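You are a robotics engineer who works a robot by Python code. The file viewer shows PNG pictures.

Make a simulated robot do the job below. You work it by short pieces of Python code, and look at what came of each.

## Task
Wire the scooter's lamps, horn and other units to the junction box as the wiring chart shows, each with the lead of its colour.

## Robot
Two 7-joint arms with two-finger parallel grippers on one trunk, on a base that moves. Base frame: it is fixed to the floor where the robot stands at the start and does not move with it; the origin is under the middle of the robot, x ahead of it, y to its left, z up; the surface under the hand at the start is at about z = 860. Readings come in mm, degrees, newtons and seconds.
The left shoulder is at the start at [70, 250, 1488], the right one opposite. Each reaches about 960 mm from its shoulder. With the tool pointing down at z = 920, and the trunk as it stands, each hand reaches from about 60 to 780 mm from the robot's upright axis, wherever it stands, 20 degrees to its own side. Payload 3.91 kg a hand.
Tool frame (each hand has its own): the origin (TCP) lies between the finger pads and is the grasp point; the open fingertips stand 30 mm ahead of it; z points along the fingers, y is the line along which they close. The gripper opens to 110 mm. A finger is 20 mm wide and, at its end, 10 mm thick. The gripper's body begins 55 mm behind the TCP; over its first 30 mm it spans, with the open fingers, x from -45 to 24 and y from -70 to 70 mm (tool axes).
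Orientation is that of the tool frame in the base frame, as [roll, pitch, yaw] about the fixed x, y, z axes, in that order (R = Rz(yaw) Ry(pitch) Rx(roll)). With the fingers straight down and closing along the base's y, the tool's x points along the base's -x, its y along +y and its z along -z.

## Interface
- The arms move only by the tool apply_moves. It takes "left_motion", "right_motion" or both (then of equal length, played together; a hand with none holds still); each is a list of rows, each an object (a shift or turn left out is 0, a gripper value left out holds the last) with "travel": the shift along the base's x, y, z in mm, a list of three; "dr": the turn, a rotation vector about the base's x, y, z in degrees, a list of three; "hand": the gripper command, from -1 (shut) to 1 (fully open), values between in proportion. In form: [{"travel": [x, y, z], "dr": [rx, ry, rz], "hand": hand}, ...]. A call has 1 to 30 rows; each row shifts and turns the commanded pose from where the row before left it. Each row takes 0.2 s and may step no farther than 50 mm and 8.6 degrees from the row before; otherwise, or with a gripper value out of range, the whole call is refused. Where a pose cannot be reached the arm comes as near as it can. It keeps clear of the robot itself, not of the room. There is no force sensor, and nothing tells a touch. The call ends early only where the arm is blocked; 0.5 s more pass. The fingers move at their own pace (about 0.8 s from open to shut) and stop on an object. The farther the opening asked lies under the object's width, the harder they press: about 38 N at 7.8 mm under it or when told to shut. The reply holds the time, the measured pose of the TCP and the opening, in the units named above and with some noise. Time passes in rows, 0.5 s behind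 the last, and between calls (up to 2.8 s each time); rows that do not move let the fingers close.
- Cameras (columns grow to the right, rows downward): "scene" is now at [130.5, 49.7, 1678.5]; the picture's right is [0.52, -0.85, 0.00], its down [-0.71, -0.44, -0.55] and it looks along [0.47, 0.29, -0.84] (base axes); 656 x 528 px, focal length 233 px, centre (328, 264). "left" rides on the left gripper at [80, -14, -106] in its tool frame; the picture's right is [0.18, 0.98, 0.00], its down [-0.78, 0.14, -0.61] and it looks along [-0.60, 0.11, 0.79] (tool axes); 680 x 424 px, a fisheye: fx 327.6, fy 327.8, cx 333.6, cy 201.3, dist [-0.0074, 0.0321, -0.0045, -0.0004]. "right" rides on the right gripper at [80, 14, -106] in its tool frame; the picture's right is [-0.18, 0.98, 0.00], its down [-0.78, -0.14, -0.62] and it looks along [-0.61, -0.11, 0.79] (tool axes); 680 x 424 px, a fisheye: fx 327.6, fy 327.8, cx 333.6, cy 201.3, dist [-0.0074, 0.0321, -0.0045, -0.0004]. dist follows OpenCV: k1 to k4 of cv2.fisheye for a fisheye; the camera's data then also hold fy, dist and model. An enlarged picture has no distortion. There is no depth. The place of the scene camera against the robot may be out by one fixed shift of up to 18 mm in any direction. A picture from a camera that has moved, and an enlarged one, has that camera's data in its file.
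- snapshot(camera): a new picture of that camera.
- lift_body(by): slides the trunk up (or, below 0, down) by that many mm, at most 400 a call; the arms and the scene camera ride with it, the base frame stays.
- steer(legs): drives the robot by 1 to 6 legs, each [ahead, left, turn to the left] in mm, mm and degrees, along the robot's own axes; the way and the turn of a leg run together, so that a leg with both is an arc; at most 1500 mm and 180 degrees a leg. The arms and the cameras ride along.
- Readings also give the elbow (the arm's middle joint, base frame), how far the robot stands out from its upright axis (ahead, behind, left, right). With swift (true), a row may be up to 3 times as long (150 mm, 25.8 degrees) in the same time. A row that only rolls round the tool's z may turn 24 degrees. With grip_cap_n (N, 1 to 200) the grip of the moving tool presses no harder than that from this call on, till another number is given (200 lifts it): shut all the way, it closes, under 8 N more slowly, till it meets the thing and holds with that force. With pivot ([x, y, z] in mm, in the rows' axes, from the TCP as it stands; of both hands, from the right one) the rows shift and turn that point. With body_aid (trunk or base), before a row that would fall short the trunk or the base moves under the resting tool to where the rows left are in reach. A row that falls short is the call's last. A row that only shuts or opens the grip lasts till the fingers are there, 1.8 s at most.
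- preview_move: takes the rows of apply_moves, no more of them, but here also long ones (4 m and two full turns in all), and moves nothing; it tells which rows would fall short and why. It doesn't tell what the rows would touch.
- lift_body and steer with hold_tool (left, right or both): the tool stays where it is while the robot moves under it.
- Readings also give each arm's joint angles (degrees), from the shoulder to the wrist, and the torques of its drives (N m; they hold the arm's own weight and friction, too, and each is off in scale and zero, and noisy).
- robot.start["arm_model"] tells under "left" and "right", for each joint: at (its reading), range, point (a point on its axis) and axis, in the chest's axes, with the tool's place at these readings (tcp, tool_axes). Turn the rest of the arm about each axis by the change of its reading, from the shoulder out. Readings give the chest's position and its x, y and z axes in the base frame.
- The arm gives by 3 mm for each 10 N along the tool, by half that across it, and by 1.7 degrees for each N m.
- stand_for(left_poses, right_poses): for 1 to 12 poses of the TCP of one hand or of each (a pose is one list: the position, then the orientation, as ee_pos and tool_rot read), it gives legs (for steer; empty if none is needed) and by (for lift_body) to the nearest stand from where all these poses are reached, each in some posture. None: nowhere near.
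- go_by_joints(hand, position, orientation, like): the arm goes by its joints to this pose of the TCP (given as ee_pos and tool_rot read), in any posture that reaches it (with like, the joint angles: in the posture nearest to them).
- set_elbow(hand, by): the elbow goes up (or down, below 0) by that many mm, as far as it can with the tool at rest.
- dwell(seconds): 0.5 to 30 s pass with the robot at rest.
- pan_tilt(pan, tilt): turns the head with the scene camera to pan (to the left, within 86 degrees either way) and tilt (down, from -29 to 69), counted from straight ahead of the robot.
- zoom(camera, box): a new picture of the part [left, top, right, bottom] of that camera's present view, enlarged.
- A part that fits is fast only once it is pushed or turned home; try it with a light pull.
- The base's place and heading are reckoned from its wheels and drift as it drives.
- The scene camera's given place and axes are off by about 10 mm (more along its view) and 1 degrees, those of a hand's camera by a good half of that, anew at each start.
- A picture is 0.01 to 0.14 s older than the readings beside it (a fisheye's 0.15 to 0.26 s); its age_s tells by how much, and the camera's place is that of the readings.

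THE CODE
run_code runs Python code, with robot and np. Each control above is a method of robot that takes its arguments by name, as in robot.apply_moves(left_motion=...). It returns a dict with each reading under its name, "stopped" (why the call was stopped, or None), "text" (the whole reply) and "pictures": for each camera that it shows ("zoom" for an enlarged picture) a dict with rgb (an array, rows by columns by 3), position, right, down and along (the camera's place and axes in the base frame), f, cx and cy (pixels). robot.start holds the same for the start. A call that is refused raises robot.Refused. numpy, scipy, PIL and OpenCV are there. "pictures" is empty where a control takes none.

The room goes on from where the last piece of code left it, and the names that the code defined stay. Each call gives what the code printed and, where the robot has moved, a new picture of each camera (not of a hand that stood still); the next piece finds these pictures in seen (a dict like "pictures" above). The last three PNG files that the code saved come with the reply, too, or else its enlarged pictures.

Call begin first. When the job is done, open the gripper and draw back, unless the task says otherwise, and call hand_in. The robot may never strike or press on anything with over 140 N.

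Request:
begin()

```text
The code runs in /workdir/runs/start0.
time: 0.0
left_ee_pos: [374.1, 409.7, 1349.8]
left_tool_rot: [180.0, 0.0, 179.9]
left_gripper_width: 110.0
left_joint angles: [2.1, 96.6, 4.6, 133.5, 99.3, -90.3, 43.7]
left_joint torques: [8.13, 18.89, 10.36, -4.62, -0.19, -0.09, -0.25]
left_elbow: [87.4, 643.9, 1538.8]
right_ee_pos: [501.1, 2.7, 1328.9]
right_tool_rot: [-179.9, 0.0, 180.0]
right_gripper_width: 109.7
right_joint angles: [139.8, -3.9, -143.3, 106.1, -30.9, 42.3, -124.6]
right_joint torques: [19.04, 3.69, 2.92, -6.01, -0.22, 0.01, -0.15]
right_elbow: [334.8, -210.3, 1783.3]
trunk travel left (down, up): [-923.0, 17.0]
robot x, y, heading: [-2.3, 1.1, 0.3]
stands out: [561.0, 290.0, 728.0, 312.0]
chest position: [4.3, 3.3, 1488.8]
chest axes: [[1.0, 0.0, -0.0028], [0.0, 1.0, -0.0019], [0.0028, 0.0019, 1.0]]
head pan, tilt: [31.5, 56.4]
at 0 s; pictures: scene, right, left
```

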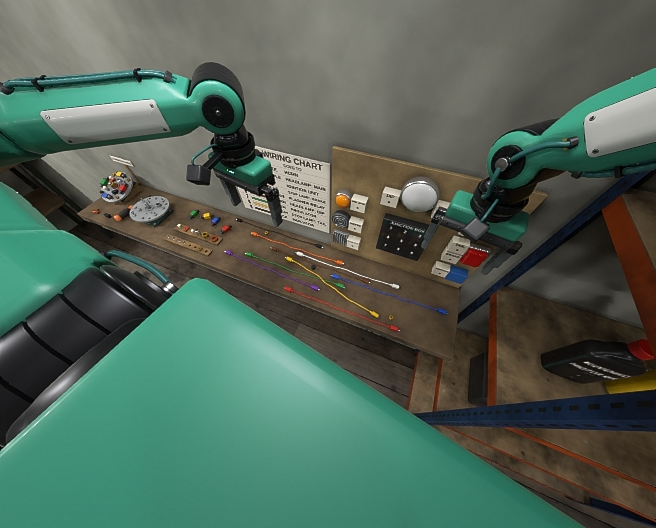

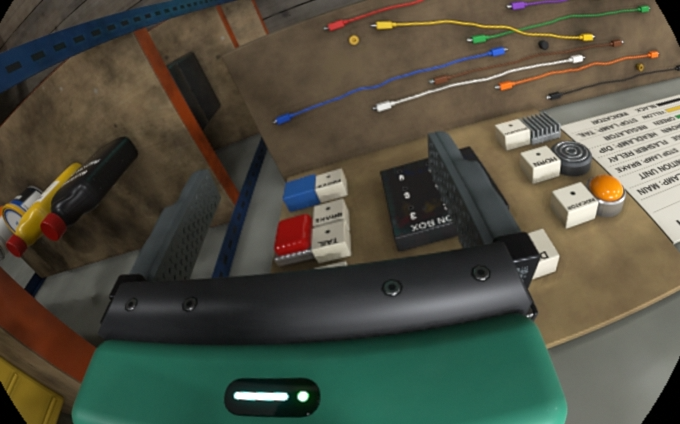

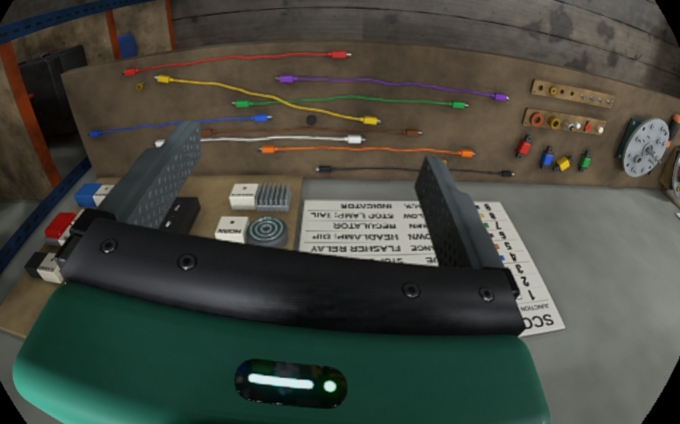

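```python
import numpy as np, json
print(robot.start.keys())
print(robot.start['arm_model'])
for k,v in robot.start['pictures'].items():
    print(k,{a:b for a,b in v.items() if a!='rgb'})
from PIL import Image
r=robot.zoom(camera='scene',box=[230,130,350,250]); Image.fromarray(r['pictures']['zoom']['rgb']).save('a.png')
r=robot.zoom(camera='scene',box=[320,140,520,300]); Image.fromarray(r['pictures']['zoom']['rgb']).save('b.png')
r=robot.zoom(camera='scene',box=[210,200,470,360]); Image.fromarray(r['pictures']['zoom']['rgb']).save('c.png')
print(r['text'])
```

```text
dict_keys(['stopped', 'text', 'time', 'left_ee_pos', 'left_tool_rot', 'left_gripper_width', 'left_joint angles', 'left_joint torques', 'left_elbow', 'right_ee_pos', 'right_tool_rot', 'right_gripper_width', 'right_joint angles', 'right_joint torques', 'right_elbow', 'trunk travel left (down, up)', 'robot x, y, heading', 'stands out', 'chest position', 'chest axes', 'head pan, tilt', 'pictures', 'arm_model'])
{'left': {'at': [2.14, 96.6, 4.63, 133.48, 99.32, -90.32, 43.69], 'range': [[-66.0, 170.0], [-23.0, 147.0], [-147.0, 147.0], [2.0, 144.0], [-164.0, 164.0], [-115.0, 115.0], [-172.0, 172.0]], 'point': [[65.8, 171.5, 0.9], [65.8, 247.1, 1.0], [65.2, 366.3, 15.0], [83.8, 644.2, 50.1], [183.0, 576.8, 54.3], [365.1, 403.1, 56.0], [365.3, 403.3, 1.0]], 'axis': [[0.0, -1.0, -0.0019], [0.9992, -0.0001, 0.0402], [0.0046, -0.9932, -0.1167], [0.1205, 0.1164, -0.9859], [-0.7235, 0.6902, -0.0069], [-0.6902, -0.7236, -0.0055], [-0.0048, -0.003, 1.0]], 'slides': [False, False, False, False, False, False, False], 'tcp': [366.0, 403.7, -134.0], 'tool_axes': [[-1.0, -0.0006, -0.0048], [-0.0006, 1.0, 0.003], [0.0048, 0.003, -1.0]]}, 'right': {'at': [139.78, -3.89, -143.26, 106.11, -30.87, 42.29, -124.58], 'range': [[-66.0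, 170.0], [-23.0, 147.0], [-147.0, 147.0], [2.0, 144.0], [-164.0, 164.0], [-115.0, 115.0], [-172.0, 172.0]], 'point': [[65.8, -177.3, 0.2], [65.8, -252.9, 0.0], [142.8, -244.9, 91.7], [334.3, -214.3, 294.6], [395.6, -143.9, 219.1], [492.8, -4.0, 33.9], [493.1, -3.9, -21.1]], 'axis': [[0.0, -1.0, -0.0019], [0.7654, 0.0012, -0.6435], [0.642, 0.0664, 0.7638], [-0.4929, 0.7988, 0.3448], [0.3861, 0.556, -0.7361], [-0.8231, 0.5679, -0.0028], [0.0054, 0.0029, -1.0]], 'slides': [False, False, False, False, False, False, False], 'tcp': [493.8, -3.5, -156.1], 'tool_axes': [[-1.0, 0.0003, -0.0054], [0.0003, 1.0, 0.0029], [0.0054, 0.0029, -1.0]]}}
scene {'position': array([ 130.5,   49.7, 1678.5]), 'right': array([ 5.231e-01, -8.523e-01,  2.000e-04]), 'down': array([-0.7117, -0.437 , -0.55  ]), 'along': array([ 0.4688,  0.2876, -0.8351]), 'f': 232.9, 'cx': 328.0, 'cy': 264.0, 'age_s': 0.024}
right {'position': array([ 422.4,   16.3, 1434.1]), 'right': array([ 1.781e-01,  9.840e-01, -8.000e-04]), 'down': array([ 0.7759, -0.14  ,  0.615 ]), 'along': array([ 0.6051, -0.1103, -0.7885]), 'f': 327.6, 'cx': 333.6, 'cy': 201.3, 'fy': 327.8, 'dist': array([-0.0074,  0.0321, -0.0045, -0.0004]), 'model': 'fisheye', 'age_s': 0.222}
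left {'position': array([ 292.5,  394.7, 1455.6]), 'right': array([-1.783e-01,  9.840e-01, -8.000e-04]), 'down': array([0.7756, 0.141 , 0.6152]), 'along': array([ 0.6054,  0.1091, -0.7883]), 'f': 327.6, 'cx': 333.6, 'cy': 201.3, 'fy': 327.8, 'dist': array([-0.0074,  0.0321, -0.0045, -0.0004]), 'model': 'fisheye', 'age_s': 0.218}
2.52 times; it has an f, cx and cy of its own
at 0 s; pictures: a.png, b.png, c.png
```

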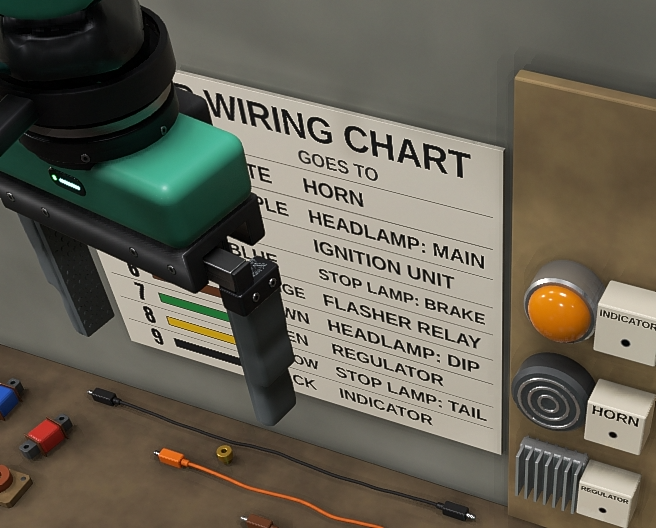

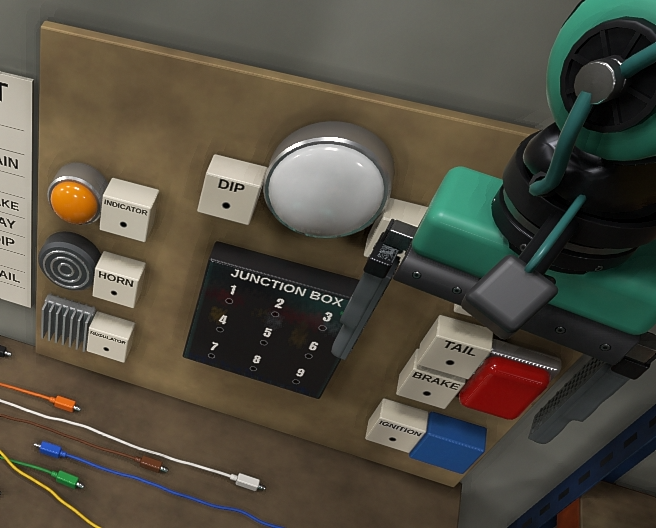

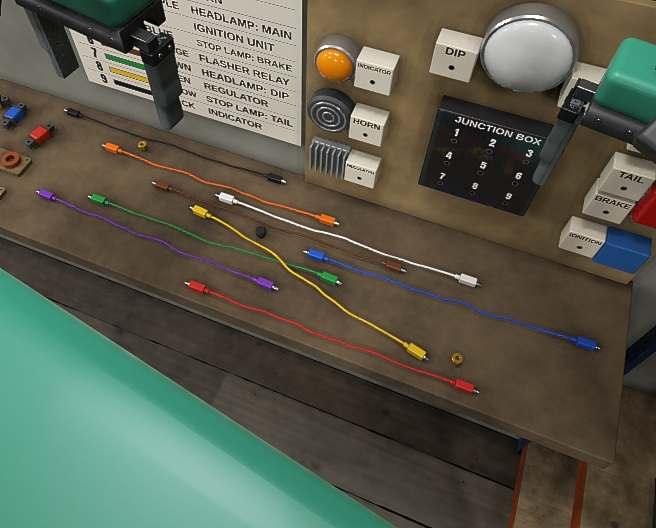

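```python
import time, cv2, os
print(os.getcwd())
from scipy.spatial.transform import Rotation as Rot
np.set_printoptions(precision=2,suppress=True,linewidth=160)
def R_of(rpy): return Rot.from_euler('xyz',rpy,degrees=True).as_matrix()
def rpy_of(R): return Rot.from_matrix(R).as_euler('xyz',degrees=True)
def ray(p,u,v):
    if p.get('model')=='fisheye':
        K=np.array([[p['f'],0,p['cx']],[0,p['fy'],p['cy']],[0,0,1.]])
        x,y=cv2.fisheye.undistortPoints(np.array([[[u,v]]],float),K,np.array(p['dist'],float))[0,0]
    else:
        x=(u-p['cx'])/p['f']; y=(v-p['cy'])/p['f']
    d=np.array(p['right'])*x+np.array(p['down'])*y+np.array(p['along'])
    return np.array(p['position'],float), d/np.linalg.norm(d)
def onplane(p,u,v,ax,val):
    o,d=ray(p,u,v); return o+d*(val-o[ax])/d[ax]
def proj(p,P):
    P=np.atleast_2d(np.array(P,float))-np.array(p['position'])
    c=np.stack([P@p['right'],P@p['down'],P@p['along']],1)
    if p.get('model')=='fisheye':
        r=np.hypot(c[:,0],c[:,1]); th=np.arctan2(r,c[:,2]); k=p['dist']
        td=th*(1+k[0]*th**2+k[1]*th**4+k[2]*th**6+k[3]*th**8)
        s=td/np.maximum(r,1e-9)
        return np.stack([p['f']*c[:,0]*s+p['cx'],p['fy']*c[:,1]*s+p['cy']],1)
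    return np.stack([p['f']*c[:,0]/c[:,2]+p['cx'],p['f']*c[:,1]/c[:,2]+p['cy']],1)
def tri(rays):
    A=np.zeros((3,3));b=np.zeros(3)
    for o,d in rays:
        M=np.eye(3)-np.outer(d,d);A+=M;b+=M@o
    P=np.linalg.solve(A,b)
    return P,[float(np.linalg.norm(np.cross(P-o,d))) for o,d in rays]
def save(p,n): Image.fromarray(p['rgb'] if isinstance(p,dict) else p).save(n)
def zoom(cam,box,n=None):
    r=robot.zoom(camera=cam,box=[int(round(x)) for x in box]); p=r['pictures']['zoom']
    if n: save(p,n)
    return p
r=robot.snapshot(camera='left'); print(r['text']); print(r.keys())
p=zoom('left',[290,180,580,345],'a.png'); print({a:b for a,b in p.items() if a!='rgb'},p['rgb'].shape)
save(p['rgb'][::-1,::-1],'a.png')
p=zoom('left',[60,30,540,200],'b.png')
```

```text
/workdir/runs/start0
taken
dict_keys(['stopped', 'text', 'taken', 'pictures'])
{'position': array([ 292.5,  394.7, 1455.6]), 'right': array([-0.18,  0.98, -0.  ]), 'down': array([0.78, 0.14, 0.62]), 'along': array([ 0.61,  0.11, -0.79]), 'f': 591.1, 'cx': 84.6, 'cy': 190.1, 'age_s': 0.218} (680, 680, 3)
at 0 s; pictures: a.png, b.png
```

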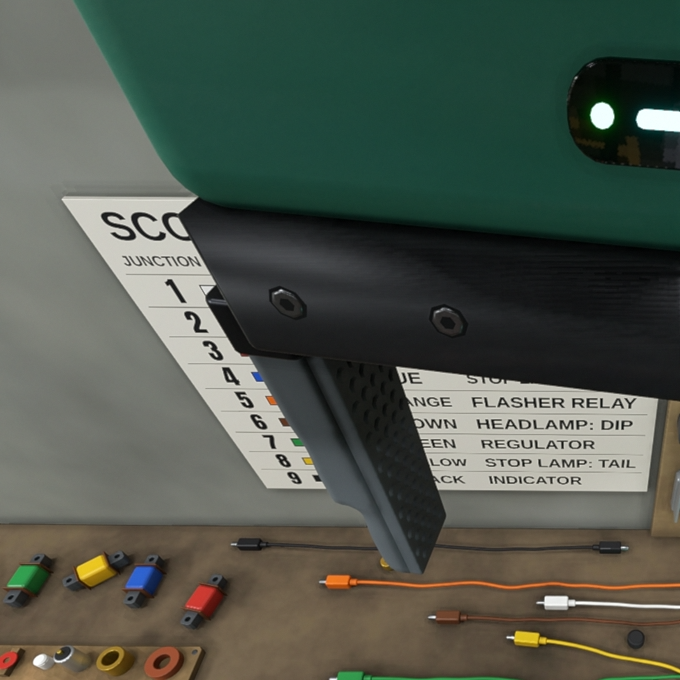

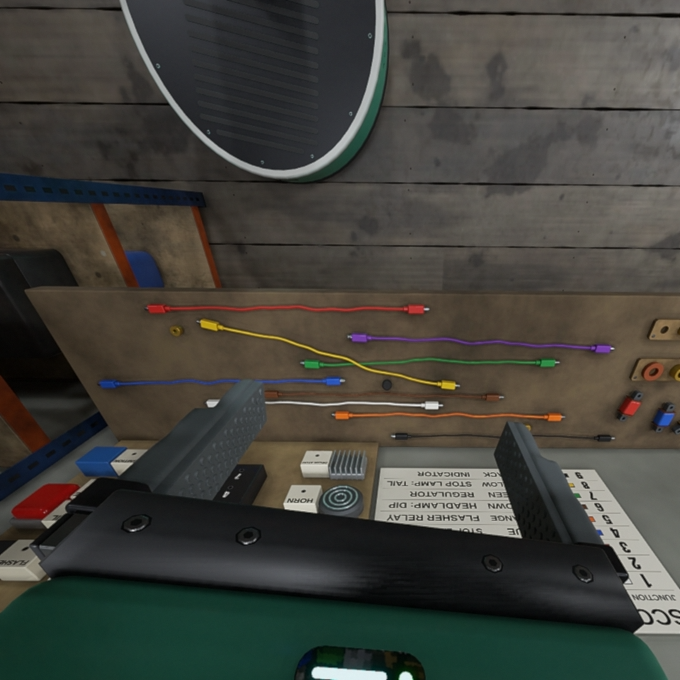

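```python
S=robot.start['pictures']
for n,(u,v) in dict(boardBL=(331,247),boardBR=(463,289),front_right=(453,361),frontleft=(78,214),red1=(287,289),red2=(393,328),blue2=(443,311),black1=(239,220),purple1=(228,253)).items():
    print(n,onplane(S['scene'],u,v,2,860))
for n,(u,v) in dict(red1=(338,55),red2=(130,72),blue2=(96,133),black1=(505,173),purple1=(499,97)).items():
    print(n,onplane(S['left'],u,v,2,865))
for n,(u,v) in dict(red2=(334,25),blue2=(283,119),blue1=(497,52)).items():
    print(n,onplane(S['right'],u,v,2,865))
import inspect
print([a for a in dir(robot) if not a.startswith('_')])
```

```text
boardBL [673.61 367.36 860.  ]
boardBR [ 767.36 -182.24  860.  ]
front_right [ 479.07 -220.95  860.  ]
frontleft [ 199.07 1529.01  860.  ]
red1 [405.4  407.36 860.  ]
red2 [478.44  -8.69 860.  ]
blue2 [ 635.33 -141.89  860.  ]
black1 [581.97 828.56 860.  ]
purple1 [411.5  731.63 860.  ]
red1 [418.81 425.13 865.  ]
red2 [492.31   9.89 865.  ]
blue2 [ 645.52 -110.68  865.  ]
black1 [590.99 857.87 865.  ]
purple1 [422.48 758.44 865.  ]
red2 [492.74   3.73 865.  ]
blue2 [ 648.25 -122.26  865.  ]
blue1 [571.05 293.21 865.  ]
['Refused', 'start']
at 0 s; pictures: none, as the robot has not moved
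```

```python
views={}
for i,(pa,ti) in enumerate([(-50,35),(0,40),(70,40)]):
    r=robot.pan_tilt(pan=pa,tilt=ti)
    p=r['pictures'].get('scene') or robot.snapshot(camera='scene')['pictures']['scene']
    views[i]=p; save(p,f'v{i}.png')
    print({a:b for a,b in p.items() if a!='rgb'})
print(r['text'])
```

```text
{'position': array([ 129. ,  -84.8, 1717.2]), 'right': array([-0.77, -0.64,  0.  ]), 'down': array([-0.37,  0.44, -0.82]), 'along': array([ 0.53, -0.63, -0.58]), 'f': 232.9, 'cx': 328.0, 'cy': 264.0, 'age_s': 0.032}
{'position': array([ 165.3,    3.1, 1707.5]), 'right': array([-0., -1.,  0.]), 'down': array([-0.64, -0.  , -0.77]), 'along': array([ 0.77, -0.  , -0.64]), 'f': 232.9, 'cx': 328.0, 'cy': 264.0, 'age_s': 0.038}
{'position': array([  92.7,  106.9, 1707.2]), 'right': array([ 0.94, -0.34, -0.  ]), 'down': array([-0.22, -0.61, -0.76]), 'along': array([ 0.26,  0.72, -0.65]), 'f': 232.9, 'cx': 328.0, 'cy': 264.0, 'age_s': 0.039}
time: 5.3
left_ee_pos: [374.3, 409.6, 1349.6]
left_tool_rot: [-179.9, -0.1, 179.9]
left_gripper_width: 110.0
left_joint angles: [1.8, 96.8, 4.8, 133.4, 99.4, -90.1, 43.6]
left_joint torques: [8.74, 18.51, 10.39, -4.6, -0.2, -0.11, -0.25]
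left_elbow: [85.2, 642.6, 1537.1]
right_ee_pos: [500.8, 3.1, 1329.1]
right_tool_rot: [-179.9, -0.1, 180.0]
right_gripper_width: 109.7
right_joint angles: [139.8, -3.9, -143.2, 106.1, -30.8, 42.4, -124.6]
right_joint torques: [19.2, 4.46, 3.39, -5.11, -0.19, -0.13, -0.04]
right_elbow: [334.8, -210.3, 1783.3]
trunk travel left (down, up): [-923.0, 17.0]
robot x, y, heading: [-2.3, 1.1, 0.3]
stands out: [561.0, 290.0, 728.0, 312.0]
chest position: [4.3, 3.3, 1488.8]
chest axes: [[1.0, 0.0, -0.0028], [0.0, 1.0, -0.0019], [0.0028, 0.0019, 1.0]]
head pan, tilt: [69.9, 40.0]
at 5 s; pictures: scene, v0.png, v1.png, v2.png
```

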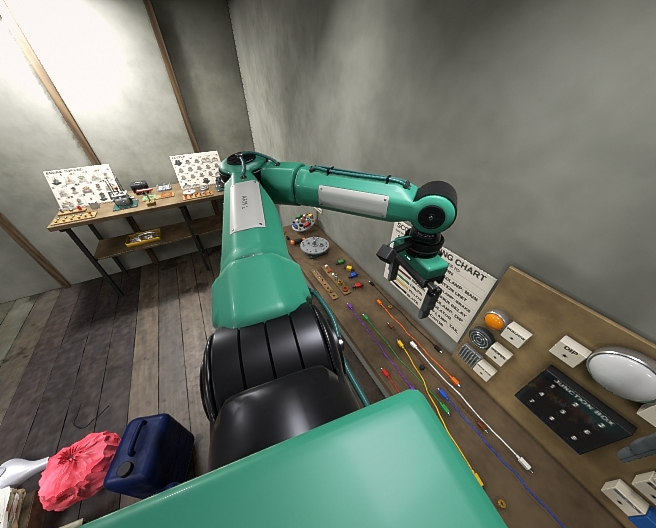

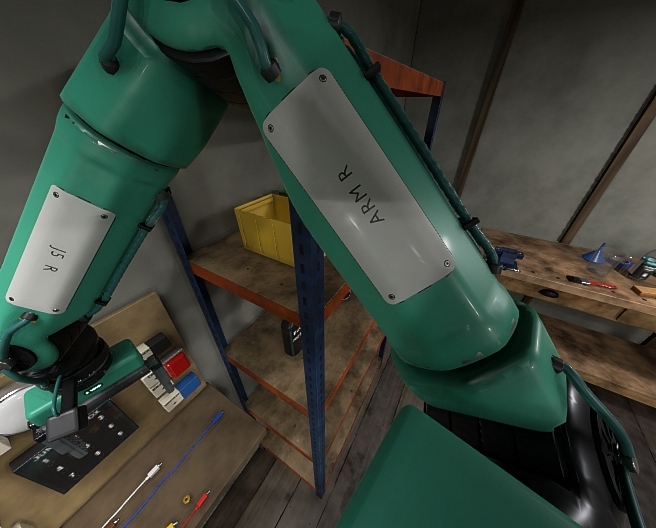

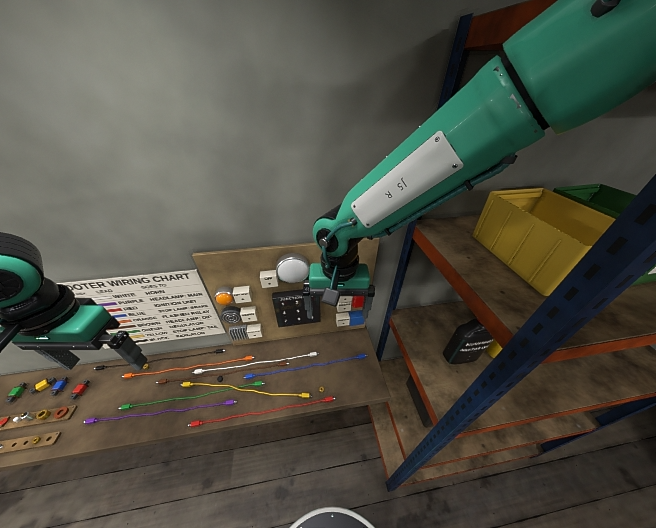

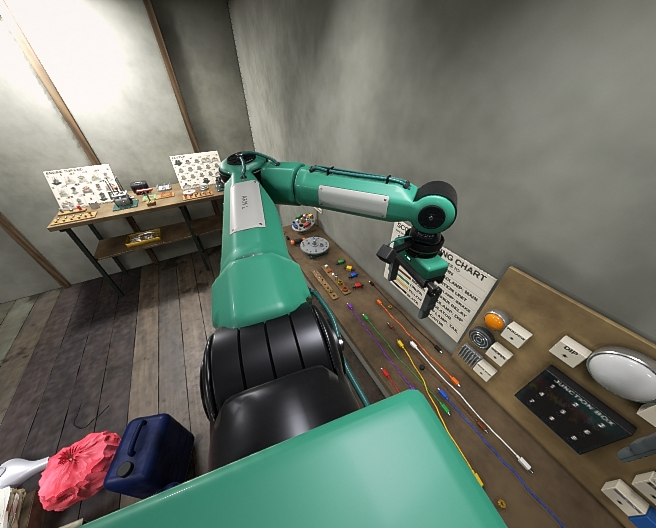

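```python
print('post foot',onplane(views[1],391,487,2,0),onplane(views[0],320,495,2,0))
# post as vertical line: intersect two planes
def vline(p,a,b):
    o,d1=ray(p,*a);o,d2=ray(p,*b);n=np.cross(d1,d2);return n/np.linalg.norm(n),o
n1,o1=vline(views[1],(391,487),(640,215)); n2,o2=vline(views[0],(320,495),(307,250))
for z in (500,1000,1400):
    print(z,np.linalg.solve(np.array([n1[:2],n2[:2]]),[n1@o1-n1[2]*z,n2@o2-n2[2]*z]))
r=robot.pan_tilt(pan=20,tilt=45)
p=robot.snapshot(camera='scene')['pictures']['scene']; save(p,'a.png')
zoom('scene',[170,190,350,320],'b.png')
```

```text
post foot [ 350.02 -336.03    0.  ] [ 354.28 -295.52    0.  ]
500 [ 304.83 -249.81]
1000 [ 348.83 -294.68]
1400 [ 384.03 -330.58]
at 7 s; pictures: scene, a.png, b.png
```

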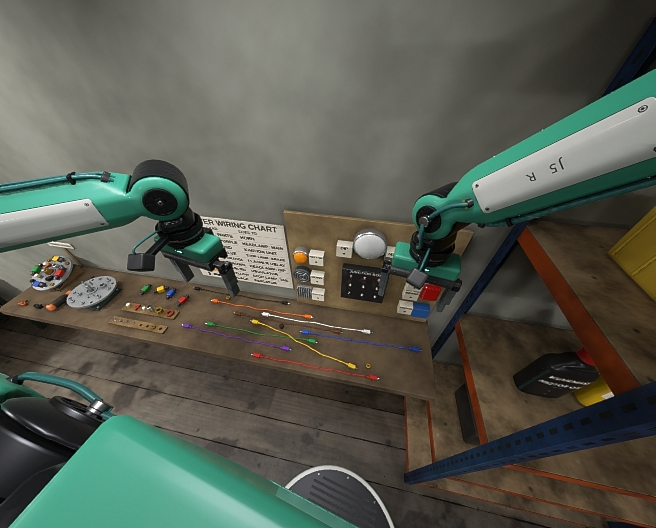

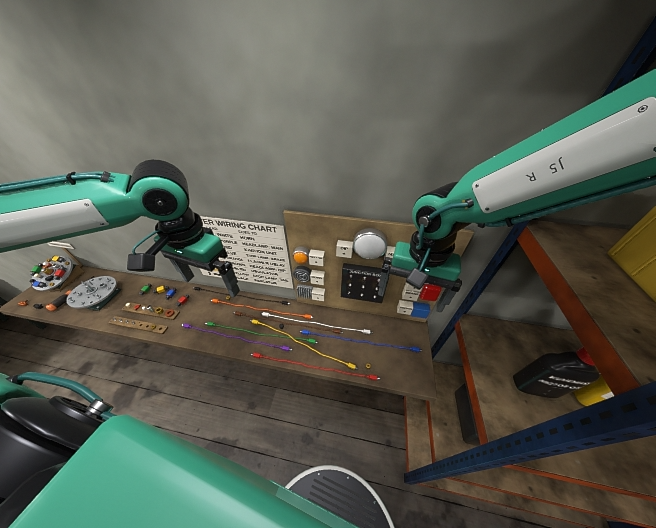

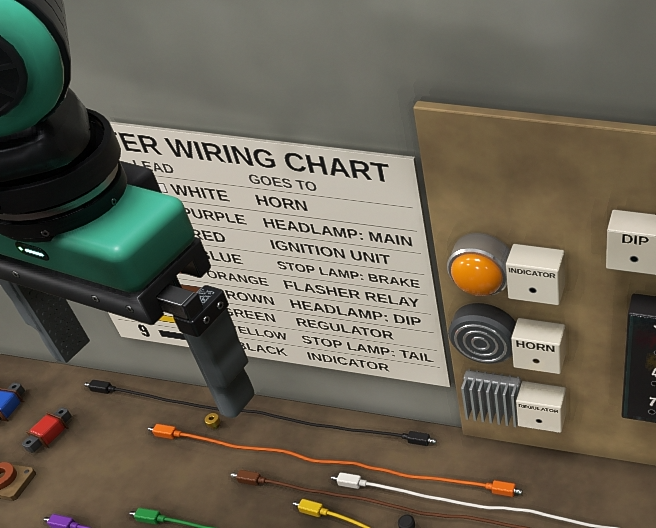

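```python
for n,(u,v) in dict(can_tr=(190,432),can_top=(150,415),can_b=(170,492),bag=(90,470)).items():
    print(n,onplane(views[2],u,v,2,0),onplane(views[2],u,v,2,300))
AM=robot.start['arm_model']
def fk_chest(h,q):
    m=AM[h]; R=np.eye(3); t=np.zeros(3); pts=[]; axs=[]
    for i in range(7):
        a=np.array(m['axis'][i]);a/=np.linalg.norm(a); p=np.array(m['point'][i])
        pts.append(R@p+t); axs.append(R@a)
        Ri=Rot.from_rotvec(a*np.radians(q[i]-m['at'][i])).as_matrix()
        t=R@(p-Ri@p)+t; R=R@Ri
    T=np.array(m['tool_axes']).T
    return R@np.array(m['tcp'])+t, R@T, np.array(pts), np.array(axs)
for h in ('left','right'):
    P,R,pts,_=fk_chest(h,r[h+'_joint angles'])
    C=np.array(r['chest axes']).T; c=np.array(r['chest position'])
    print(C@P+c, r[h+'_ee_pos'], rpy_of(C@R), C@pts[3]+c, r[h+'_elbow'])
    print(np.linalg.norm(pts[3]-pts[1]),np.linalg.norm(pts[5]-pts[3]))
    P,R,pts,ax=fk_chest(h,[0]*7); print(P,R,pts,ax)
r=robot.pan_tilt(pan=85,tilt=65)
```

```text
can_tr [-559.21  798.44    0.  ] [-444.65  676.92  300.  ]
can_top [-808.63  987.14    0.  ] [-650.24  832.46  300.  ]
can_b [-636.56  545.52    0.  ] [-508.41  468.45  300.  ]
bag [-1067.09   796.47     0.  ] [-863.28  675.3   300.  ]
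[ 370.5   406.8  1353.23] [374.3, 409.6, 1349.6] [ 179.96    0.16 -179.99] [  88.39  647.42 1538.74] [85.4, 648.7, 1539.2]
400.5286756407364 370.53165567703934
[  68.45  248.91 -959.02] [[-1.  0.  0.]
 [ 0.  1.  0.]
 [-0.  0. -1.]] [[  65.8   171.5     0.9 ]
 [  65.8   247.1     1.  ]
 [  66.09  247.32 -119.02]
 [  86.93  247.86 -398.97]
 [  67.26  248.11 -517.35]
 [  67.93  248.58 -769.02]
 [  68.01  248.66 -824.02]] [[ 0. -1. -0.]
 [ 1. -0.  0.]
 [-0. -0.  1.]
 [ 0. -1. -0.]
 [-0. -0.  1.]
 [ 0. -1. -0.]
 [-0. -0.  1.]]
[ 497.22   -0.22 1331.62] [500.8, 3.1, 1329.1] [179.98   0.07 180.  ] [ 339.31 -210.32 1782.99] [334.8, -210.3, 1783.3]
400.46394661859017 370.55745718345173
[  68.64 -250.99 -959.87] [[-1.  0.  0.]
 [ 0.  1.  0.]
 [-0.  0. -1.]] [[  65.8  -177.3     0.2 ]
 [  65.76 -252.9     0.1 ]
 [  66.17 -252.64 -119.91]
 [  87.04 -252.13 -399.8 ]
 [  67.39 -251.9  -518.24]
 [  68.08 -251.39 -769.87]
 [  68.29 -251.25 -824.87]] [[ 0. -1. -0.]
 [-1. -0. -0.]
 [ 0.  0. -1.]
 [-0. -1. -0.]
 [ 0.  0. -1.]
 [-0. -1. -0.]
 [ 0.  0. -1.]]
at 9 s; pictures: scene
```

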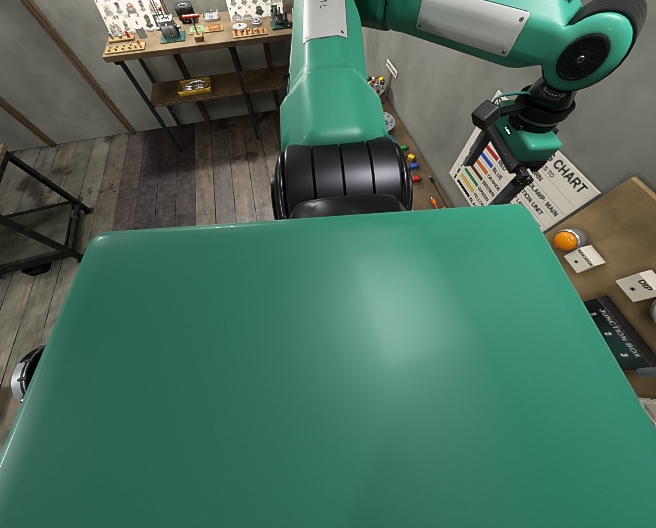

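```python
r=robot.pan_tilt(pan=0,tilt=50)
r=robot.steer(legs=[[-30,180,0],[0,0,10]])
print(r['text'])
```

```text
time: 13.6
left_ee_pos: [265.7, 645.5, 1350.9]
left_tool_rot: [-179.9, -0.1, -169.8]
left_gripper_width: 110.0
left_joint angles: [1.7, 96.9, 5.0, 133.5, 99.5, -90.0, 43.7]
left_joint torques: [8.13, 18.67, 10.49, -4.38, -0.1, -0.04, -0.22]
left_elbow: [-55.1, 829.7, 1536.4]
right_ee_pos: [463.5, 265.6, 1328.2]
right_tool_rot: [-179.8, 0.0, -169.9]
right_gripper_width: 109.7
right_joint angles: [139.8, -3.9, -143.3, 106.1, -30.9, 42.4, -124.6]
right_joint torques: [18.78, 4.07, 2.34, -5.37, -0.33, -0.15, -0.09]
right_elbow: [341.7, 29.8, 1783.1]
trunk travel left (down, up): [-923.0, 17.0]
robot x, y, heading: [-32.5, 177.6, 10.1]
stands out: [561.0, 290.0, 730.0, 311.0]
chest position: [-26.0, 181.2, 1487.7]
chest axes: [[0.9844, 0.1758, -0.0026], [-0.1758, 0.9844, -0.0028], [0.0021, 0.0032, 1.0]]
head pan, tilt: [0.0, 50.0]
at 14 s; pictures: scene, right, left
```

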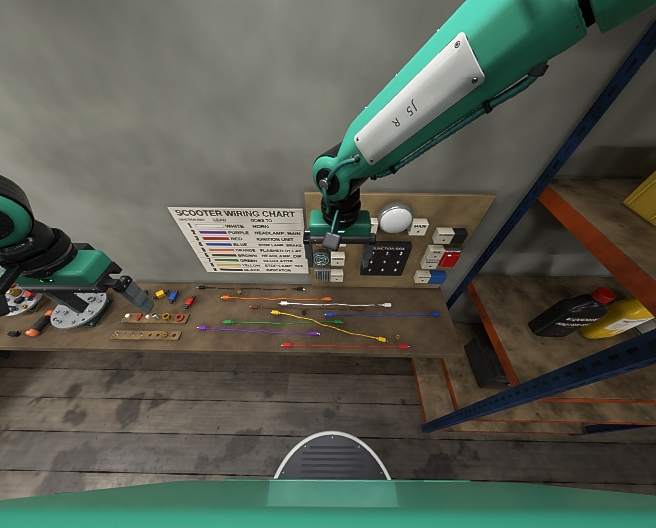

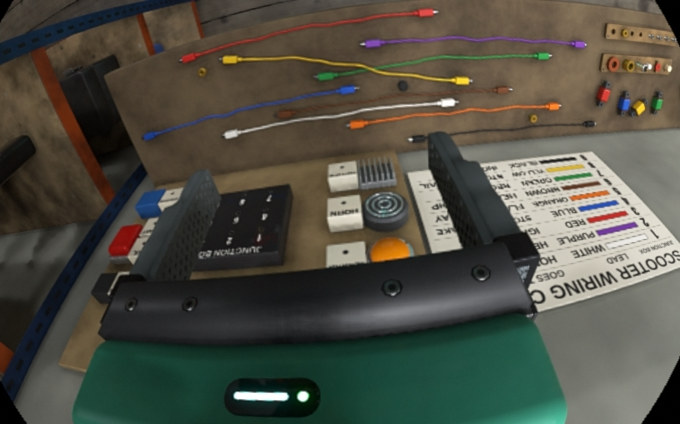

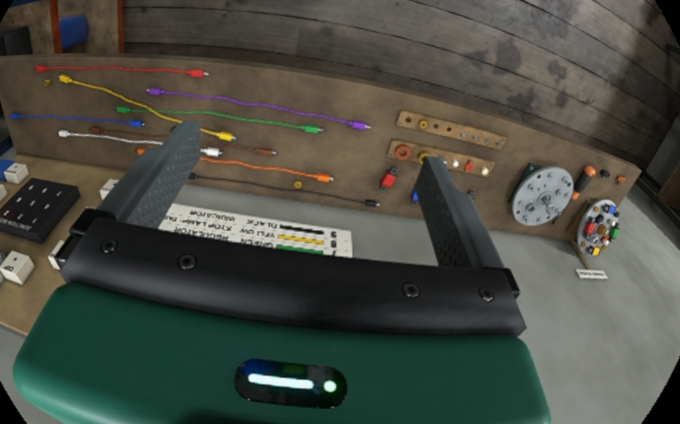

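```python
pc=zoom('scene',[165,190,310,285],'a.png')
pb=zoom('scene',[350,190,480,295],'b.png')
pl=zoom('scene',[250,270,420,360],'c.png')
```

```text
at 14 s; pictures: a.png, b.png, c.png
```

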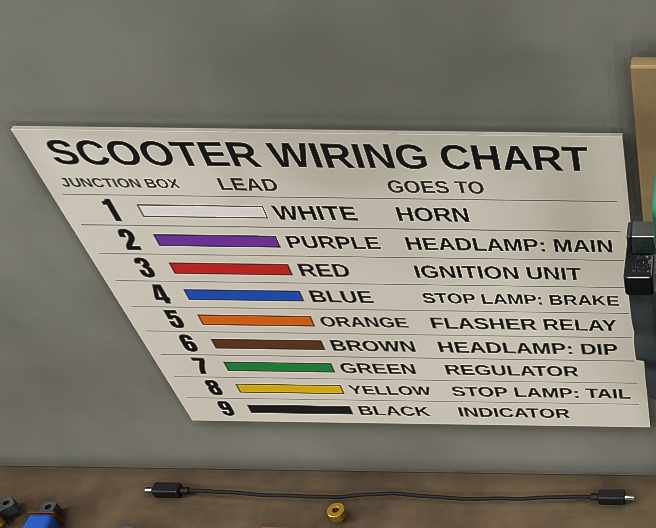

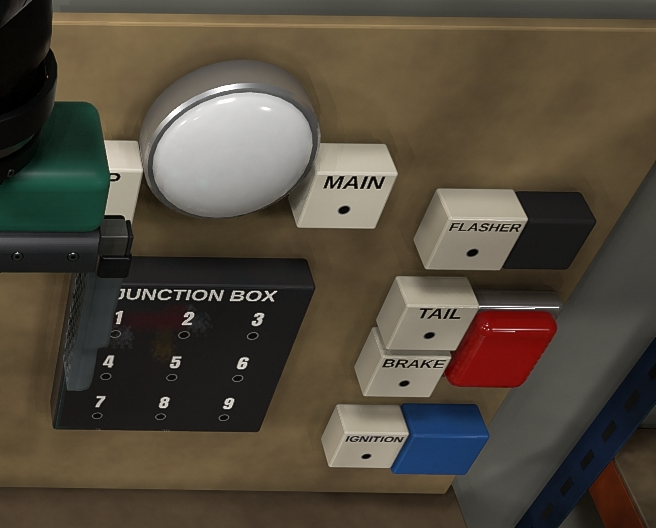

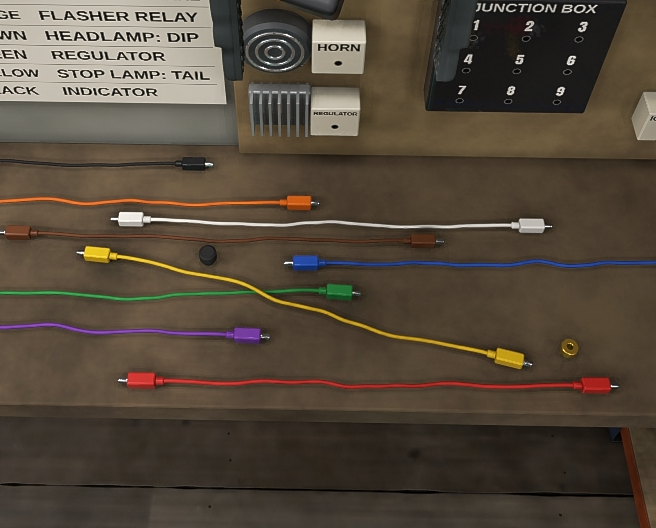

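```python
from scipy.optimize import least_squares
TH=np.radians(10.0)
RW=Rot.from_euler('z',TH).as_matrix()   # W->base
def toW(P): return np.array(P,float)@RW
def toB(P): return np.array(P,float)@RW.T
def RT(psi,t,flip=False,roll=0,pitch=0):
    # tool axes in W; psi heading of plug tip, t tilt of the fingers toward it; roll about the plug axis
    t=np.radians(t)
    z=np.array([np.sin(t),0,-np.cos(t)]);y=np.array([0,1.,0])*(-1 if flip else 1);x=np.cross(y,z)
    return Rot.from_euler('xyz',[roll,pitch,psi],degrees=True).as_matrix()@np.stack([x,y,z],1)
ST={}
def upd(r):
    for k,v in r.items():
        if k not in('pictures','text'): ST[k]=v
    return r
upd(r)
def pose(h,s=None):
    s=s or ST
    return toW(s[h+'_ee_pos']), RW.T@R_of(s[h+'_tool_rot'])
def chestW(s=None):
    s=s or ST
    return toW(s['chest position']), RW.T@np.array(s['chest axes']).T
def ik(h,P,R,q0,chest=None,w=0.02,qref=None):
    c,C=chest or chestW()
    Pc=C.T@(P-c);Rc=C.T@R
    rg=np.array(AM[h]['range']); qref=np.array(q0 if qref is None else qref,float)
    def f(q):
        p,Rr,_,_=fk_chest(h,q)
        return np.r_[p-Pc,Rot.from_matrix(Rr@Rc.T).as_rotvec()*300,w*(q-qref)]
    s=least_squares(f,np.clip(q0,rg[:,0]+3.01,rg[:,1]-3.01),bounds=(rg[:,0]+3,rg[:,1]-3),max_nfev=60)
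    return s.x,np.linalg.norm(s.fun[:6]),C@fk_chest(h,s.x)[2][3]+c
print(chestW(),pose('left'),pose('right'))
def Wp(p):
    q=dict(p)
    for k in('position','right','down','along'): q[k]=toW(p[k])
    return q
pbW=Wp(pb); 
print('board foot',onplane(pbW,450,492,2,860),onplane(pbW,10,487,2,860))
pr=Wp(seen['right']) if 'right' in seen else None
print(seen.keys())
for n,a,b in [('ign',(366,456),None),('j9',(223,418),None),('j7',(97,416),None),('j3',(252,335),None),('main',(344,209),None),('flash',(472,252),None),('tail',(429,335),None),('brake',(404,383),None)]:
    print(n,onplane(pbW,*a,0,725))
```

```text
(array([   5.86,  182.96, 1487.7 ]), array([[ 1., -0.,  0.],
       [ 0.,  1.,  0.],
       [-0., -0.,  1.]])) (array([ 373.75,  589.56, 1350.9 ]), array([[-1., -0., -0.],
       [-0.,  1., -0.],
       [ 0., -0., -1.]])) (array([ 502.58,  181.08, 1328.2 ]), array([[-1., -0.,  0.],
       [-0.,  1., -0.],
       [ 0., -0., -1.]]))
board foot [ 714.35 -293.33  860.  ] [718.17  80.77 860.  ]
dict_keys(['scene', 'right', 'left'])
ign [ 725.   -212.91  897.11]
j9 [725.   -82.58 948.29]
j7 [725.    18.34 950.41]
j3 [ 725.    -81.82 1047.97]
main [ 725.   -112.13 1171.68]
flash [ 725.   -210.44 1133.13]
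tail [ 725.   -211.42 1048.57]
brake [ 725.   -211.96  993.03]
at 14 s; pictures: none, as the robot has not moved
```

```python
def tryp(h,plug,psi,t,q0,c,flip=False):
    R=RT(psi,t,flip);P=np.array(plug,float)-25*R[:,2]
    q,e,el=ik(h,P,R,q0,chest=(np.array(c,float),np.eye(3)))
    print(h,plug,psi,t,'q',np.round(q),'err %.1f'%e,'elbow',np.round(el))
    return q
for c in ([6,183,1400],[40,100,1400]):
    print('chest',c)
    q0=[20,25,0,80,0,-40,0]
    for pl,psi in [((690,-210,920),0),((690,-210,1150),0),((690,-30,1000),0),((600,-30,1000),0),((615,-225,866),-90),((486,-78,866),-90),((560,180,866),-90),((690,330,866),-90)]:
        tryp('right',pl,psi,40,q0,c)
    for pl,psi in [((690,-80,960),0),((690,130,1100),0),((600,-30,1000),0),((615,180,866),90),((486,344,866),90),((690,730,866),90)]:
        tryp('left',pl,psi,40,q0,c)
```

```text
chest [6, 183, 1400]
right (690, -210, 920) 0 40 q [ 14.  20.  -2.  86.  20. -60.   0.] err 0.0 elbow [ 184. -206. 1040.]
right (690, -210, 1150) 0 40 q [ 28.  24.   1. 104.  24. -91.   5.] err 0.0 elbow [ 260. -234. 1087.]
right (690, -30, 1000) 0 40 q [ 18.   4. -10.  98.   0. -76.  11.] err 0.0 elbow [ 214.  -95. 1027.]
right (600, -30, 1000) 0 40 q [  6.   6. -10. 113.  -1. -79.  12.] err 0.0 elbow [ 135. -106. 1006.]
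right (615, -225, 866) -90 40 q [ 23.  -2.   6.  69. -44. -88.  85.] err 0.0 elbow [ 246.  -56. 1040.]
right (486, -78, 866) -90 40 q [  3. -17.  -1.  91. -57. -94.  88.] err 0.0 elbow [ 116.   49. 1020.]
right (560, 180, 866) -90 40 q [  32.  -20.  -38.   46.  -25. -109.  128.] err 0.0 elbow [ 284.   79. 1095.]
right (690, 330, 866) -90 40 q [ 59. -20. -90.  31.  42. -92. 146.] err 125.7 elbow [ 389.   86. 1212.]
left (690, -80, 960) 0 40 q [ 60. -20. -90.  45.  22. -64.  81.] err 25.7 elbow [ 391.  275. 1216.]
left (690, 130, 1100) 0 40 q [ 34. -11. -35.  88. -12. -90.  34.] err 0.0 elbow [ 305.  343. 1088.]
left (600, -30, 1000) 0 40 q [ 31. -20. -54.  72. -19. -83.  57.] err 0.0 elbow [ 272.  279. 1089.]
left (615, 180, 866) 90 40 q [ 53. -20. -77.  23.  25. -98. 140.] err 0.7 elbow [ 369.  275. 1182.]
left (486, 344, 866) 90 40 q [   5.  -20.  -11.   84.  -58. -100.   97.] err 0.0 elbow [ 125.  290. 1029.]
left (690, 730, 866) 90 40 q [ 40.  13.   2.  39. -32. -75.  88.] err 0.0 elbow [ 336.  519. 1114.]
chest [40, 100, 1400]
right (690, -210, 920) 0 40 q [  9.  14.  -5.  95.  10. -63.   7.] err 0.0 elbow [ 189. -244. 1019.]
right (690, -210, 1150) 0 40 q [ 25.  17.  -3. 113.  15. -97.  10.] err 0.0 elbow [ 287. -266. 1062.]
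right (690, -30, 1000) 0 40 q [ 14.  -3. -15. 101. -10. -78.  15.] err 0.0 elbow [ 224. -124. 1019.]
right (600, -30, 1000) 0 40 q [  2.  -3. -18. 116. -13. -80.  15.] err 0.0 elbow [ 143. -125. 1002.]
right (615, -225, 866) -90 40 q [ 17.  -9.   3.  76. -50. -92.  88.] err 0.0 elbow [ 244.  -89. 1030.]
right (486, -78, 866) -90 40 q [ -1. -20. -11.  90. -60. -99.  95.] err 0.0 elbow [ 122.  -12. 1026.]
right (560, 180, 866) -90 40 q [  51.  -20.  -90.   39.   38. -106.  155.] err 10.0 elbow [ 391.    3. 1167.]
right (690, 330, 866) -90 40 q [ 58. -20. -90.  39.  43. -93. 152.] err 165.7 elbow [ 419.    3. 1206.]
left (690, -80, 960) 0 40 q [ 31. -19. -47.  63. -20. -73.  53.] err 0.0 elbow [ 313.  201. 1091.]
left (690, 130, 1100) 0 40 q [ 24. -10. -25. 102. -15. -92.  21.] err 0.0 elbow [ 284.  270. 1051.]
left (600, -30, 1000) 0 40 q [ 12. -20. -40.  91. -33. -81.  37.] err 0.0 elbow [ 198.  199. 1041.]
left (615, 180, 866) 90 40 q [  26.  -20.  -18.   56.  -45. -104.  112.] err 0.0 elbow [ 285.  205. 1072.]
left (486, 344, 866) 90 40 q [ -2. -19.  -2.  95. -59. -94.  88.] err 0.0 elbow [ 116.  217. 1022.]
left (690, 730, 866) 90 40 q [ 36.  18.   7.  42. -30. -71.  82.] err 0.0 elbow [ 347.  475. 1108.]
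at 14 s; pictures: none, as the robot has not moved
```

```python
sW=Wp(seen['scene']); v1W=Wp(views[1]); v0W=Wp(views[0])
print(onplane(sW,424,430,2,0),onplane(v1W,391,487,2,0),onplane(v0W,320,495,2,0))
n1,o1=vline(sW,(424,428),(656,340)); n2,o2=vline(v0W,(320,495),(307,250))
for z in (0,500,1000,1400):
    print(z,np.linalg.solve(np.array([n1[:2],n2[:2]]),[n1@o1-n1[2]*z,n2@o2-n2[2]*z]))
print(n1,n2)
for z in (1200,1300,1400): print(z,onplane(sW,540,195,2,z),onplane(sW,640,338,2,z))
def rows_between(P0,R0,P1,R1,n):
    d=toB((P1-P0)/n); rv=toB(np.degrees(Rot.from_matrix(R1@R0.T).as_rotvec())/n)
    return [{'travel':d.tolist(),'dr':rv.tolist()} for _ in range(n)]
P,R=pose('right')
pv=robot.preview_move(right_motion=rows_between(P,R,np.array([450,100,1300.]),RT(0,30),6))
print(pv['text'])
```

```text
[ 283.37 -389.5     0.  ] [ 286.35 -391.71    0.  ] [ 297.59 -352.55    0.  ]
0 [ 271.08 -315.92]
500 [ 285.96 -339.21]
1000 [ 300.85 -362.51]
1400 [ 312.76 -381.14]
[-0.96 -0.28  0.02] [-0.81 -0.59 -0.  ]
1200 [ 892.48 -589.31 1200.  ] [ 355.38 -493.88 1200.  ]
1300 [ 741.46 -431.16 1300.  ] [ 314.2  -355.24 1300.  ]
1400 [ 590.44 -273.01 1400.  ] [ 273.02 -216.6  1400.  ]
every row is in reach
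at 14 s; pictures: scene
```

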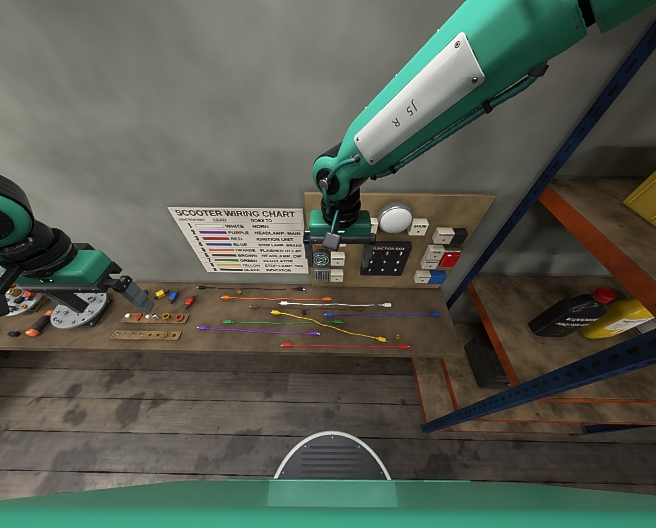

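```python
def simpath(h,q1,n=8):
    q0=np.array(ST[h+'_joint angles']);c,C=chestW()
    for s in np.linspace(0,1,n+1):
        P,R,pts,_=fk_chest(h,q0+(q1-q0)*s)
        print(h,'%.2f'%s,'tcp',np.round(C@P+c),'wrist',np.round(C@pts[5]+c),'elbow',np.round(C@pts[3]+c))
for h,P in(('right',np.array([520,0,1150.])),('left',np.array([520,450,1150.]))):
    q,e,el=ik(h,P,RT(0,45),[20,20,0,100,0,-70,0]);print(q,e,el); simpath(h,q)
```

```text
[ -1.29   2.8  -13.91 127.    -8.25 -81.31  13.07] 0.00413747965187758 [  82.84  -84.86 1088.29]
right 0.00 tcp [ 499.  180. 1330.] wrist [ 499.  180. 1520.] elbow [ 341.  -30. 1782.]
right 0.12 tcp [ 383.  324. 1280.] wrist [ 433.  247. 1447.] elbow [ 416.  -31. 1690.]
right 0.25 tcp [ 283.  429. 1330.] wrist [ 366.  289. 1427.] elbow [ 460.  -35. 1582.]
right 0.38 tcp [ 258.  478. 1437.] wrist [ 329.  302. 1444.] elbow [ 471.  -39. 1465.]
right 0.50 tcp [ 323.  465. 1530.] wrist [ 330.  286. 1466.] elbow [ 447.  -46. 1351.]
right 0.62 tcp [ 443.  394. 1548.] wrist [ 360.  243. 1468.] elbow [ 392.  -54. 1247.]
right 0.75 tcp [ 552.  279. 1467.] wrist [ 396.  176. 1433.] elbow [ 307.  -63. 1164.]
right 0.88 tcp [ 588.  141. 1315.] wrist [ 411.   92. 1366.] elbow [ 202.  -74. 1109.]
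right 1.00 tcp [ 520.    0. 1150.] wrist [ 386.   -0. 1284.] elbow [  83.  -85. 1088.]
[ -2.76  10.23  -2.56 127.9    5.08 -79.55   8.28] 0.0031171821954355675 [  72.05  500.02 1093.44]
left 0.00 tcp [ 371.  586. 1352.] wrist [ 370.  586. 1542.] elbow [  89.  827. 1538.]
left 0.12 tcp [ 400.  585. 1316.] wrist [ 375.  595. 1504.] elbow [  91.  829. 1462.]
left 0.25 tcp [ 428.  578. 1282.] wrist [ 379.  596. 1465.] elbow [  91.  817. 1387.]
left 0.38 tcp [ 452.  565. 1250.] wrist [ 381.  590. 1425.] elbow [  90.  791. 1315.]
left 0.50 tcp [ 474.  549. 1222.] wrist [ 383.  575. 1387.] elbow [  88.  752. 1250.]
left 0.62 tcp [ 491.  528. 1197.] wrist [ 385.  552. 1352.] elbow [  85.  701. 1193.]
left 0.75 tcp [ 505.  504. 1176.] wrist [ 385.  523. 1323.] elbow [  81.  641. 1147.]
left 0.88 tcp [ 514.  478. 1161.] wrist [ 386.  489. 1300.] elbow [  77.  573. 1114.]
left 1.00 tcp [ 520.  450. 1150.] wrist [ 386.  450. 1284.] elbow [  72.  500. 1093.]
at 14 s; pictures: none, as the robot has not moved
```

```python
def status():
    for h in('left','right'):
        P,R=pose(h)
        print(h,'P',np.round(P,1),'rpy',np.round(rpy_of(R),1),'w',ST[h+'_gripper_width'],'q',np.round(ST[h+'_joint angles']),'el',np.round(toW(ST[h+'_elbow'])))
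    print('chest',np.round(chestW()[0]),'t',ST['time'],'stopped',ST['stopped'])
def gbj(h,P,R,like):
    r=robot.go_by_joints(hand=h,position=toB(P).tolist(),orientation=rpy_of(RW@R).tolist(),like=[float(x) for x in like]); upd(r); return r
LAST={}
def move(left=None,right=None,step=35,rstep=6,grip=None,n=None,**kw):
    # left/right: (P,R) in W ; from the measured pose
    tg={h:t for h,t in(('left',left),('right',right)) if t is not None}
    N=n or 1
    for h,(P,R) in tg.items():
        P0,R0=pose(h)
        N=max(N,int(np.ceil(np.linalg.norm(P-P0)/step)),int(np.ceil(np.degrees(Rot.from_matrix(R@R0.T).magnitude())/rstep)))
    rows={h:rows_between(*pose(h),np.array(P,float),R,N) for h,(P,R) in tg.items()}
    for h in rows:
        if grip and h in grip: rows[h][0]['hand']=grip[h]
    for i in range(0,N,30):
        r=robot.apply_moves(**{h+'_motion':rows[h][i:i+30] for h in rows},**kw); upd(r); LAST['r']=r
        if r['stopped']: print('STOPPED',r['stopped']); break
    return r
P=np.array([520,560,1150.]);q,e,el=ik('left',P,RT(0,45),[0,20,0,120,0,-70,0])
r=gbj('left',P,RT(0,45),q); status()
r=move(right=(np.array([520,120,1200.]),RT(0,45))); status(); print(r['text']); print(r['pictures'].keys())
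```

```text
left P [ 520.5  559.7 1150.8] rpy [180.   44.9 179.8] w 110.0 q [ -6.  25.   8. 125.  23. -74.   8.] el [  49.  602. 1130.]
right P [ 502.9  181.1 1327.8] rpy [-179.9   -0.1 -179.9] w 109.7 q [ 140.   -4. -143.  106.  -31.   42. -124.] el [ 341.  -31. 1781.]
chest [   6.  182. 1488.] t 17.7 stopped None
left P [ 520.   559.6 1150.5] rpy [180.   44.9 179.8] w 110.0 q [ -6.  25.   8. 125.  23. -74.   8.] el [  53.  599. 1125.]
right P [ 517.1  117.9 1200.8] rpy [-179.7   45.  -179.9] w 109.7 q [ 116.    2. -144.  125. -142.   64.  -34.] el [ 439.  -74. 1649.]
chest [   6.  181. 1487.] t 20.3 stopped None
time: 20.3
left_ee_pos: [414.9, 641.4, 1150.5]
left_tool_rot: [180.0, 44.9, -170.2]
left_gripper_width: 110.0
left_joint angles: [-6.4, 25.0, 8.1, 124.9, 22.9, -73.6, 7.9]
left_joint torques: [7.64, 9.64, 6.68, 4.4, -0.25, 0.58, -0.25]
left_elbow: [-51.5, 599.5, 1124.7]
right_ee_pos: [488.8, 205.9, 1200.8]
right_tool_rot: [-179.7, 45.0, -169.9]
right_gripper_width: 109.7
right_joint angles: [115.9, 2.4, -143.9, 125.2, -142.4, 63.9, -34.4]
right_joint torques: [20.57, 0.71, 4.48, -0.6, -0.54, 0.64, -0.07]
right_elbow: [445.3, 3.2, 1648.7]
right joints allow a turn about the tool's z of: [260.0, -140.0]
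trunk travel left (down, up): [-923.0, 17.0]
robot x, y, heading: [-32.4, 177.4, 10.1]
stands out: [548.0, 290.0, 495.0, 335.0]
chest position: [-25.5, 179.1, 1486.7]
chest axes: [[0.9845, 0.1754, -0.0031], [-0.1754, 0.9845, -0.0009], [0.0029, 0.0014, 1.0]]
head pan, tilt: [0.0, 50.0]
dict_keys([])
at 20 s; pictures: scene, right, left
```

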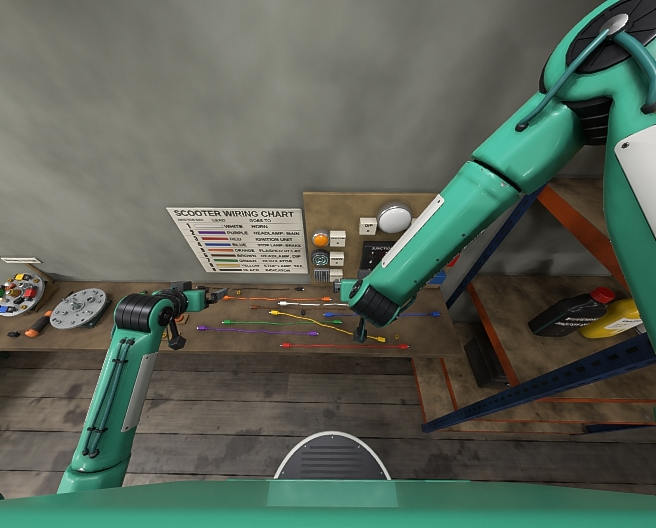

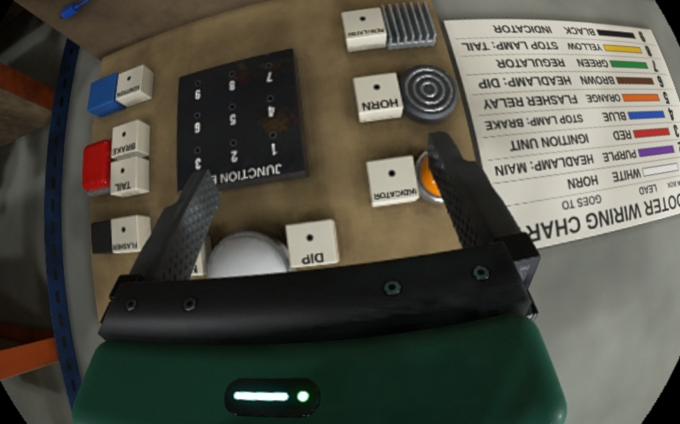

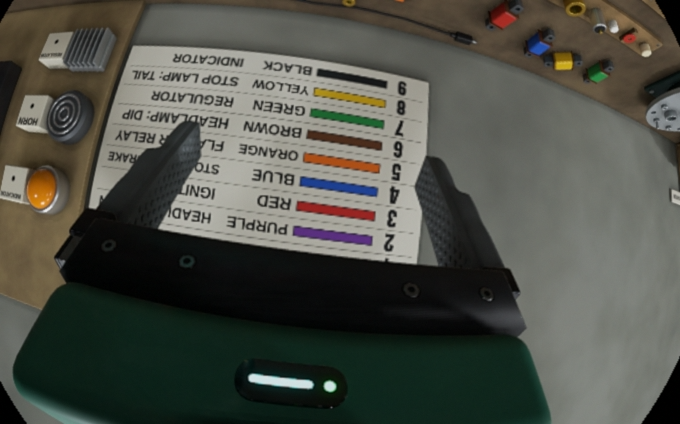

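```python
P=np.array([480,20,1200.]);q,e,el=ik('right',P,RT(0,45),[10,10,-10,120,0,-70,0]);print(q,e,el); simpath('right',q,10)
```

```text
[ -1.74  -2.01 -17.21 136.09 -13.91 -90.92  10.39] 0.004082703744189327 [  79.21  -51.56 1086.94]
right 0.00 tcp [ 514.  117. 1202.] wrist [ 380.  117. 1336.] elbow [ 439.  -76. 1647.]
right 0.10 tcp [ 369.  215. 1147.] wrist [ 324.  170. 1326.] elbow [ 464.  -70. 1572.]
right 0.20 tcp [ 226.  304. 1182.] wrist [ 277.  210. 1339.] elbow [ 473.  -64. 1494.]
right 0.30 tcp [ 132.  366. 1292.] wrist [ 246.  235. 1369.] elbow [ 466.  -59. 1416.]
right 0.40 tcp [ 119.  391. 1434.] wrist [ 236.  244. 1404.] elbow [ 445.  -56. 1341.]
right 0.50 tcp [ 188.  375. 1553.] wrist [ 247.  237. 1435.] elbow [ 410.  -53. 1272.]
right 0.60 tcp [ 308.  323. 1605.] wrist [ 273.  216. 1452.] elbow [ 362.  -51. 1211.]
right 0.70 tcp [ 432.  247. 1574.] wrist [ 305.  181. 1450.] elbow [ 303.  -50. 1160.]
right 0.80 tcp [ 517.  164. 1473.] wrist [ 335.  135. 1426.] elbow [ 234.  -50. 1121.]
right 0.90 tcp [ 533.   86. 1334.] wrist [ 350.   80. 1385.] elbow [ 159.  -50. 1096.]
right 1.00 tcp [ 480.   20. 1200.] wrist [ 346.   20. 1334.] elbow [  79.  -52. 1087.]
at 20 s; pictures: none, as the robot has not moved
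```

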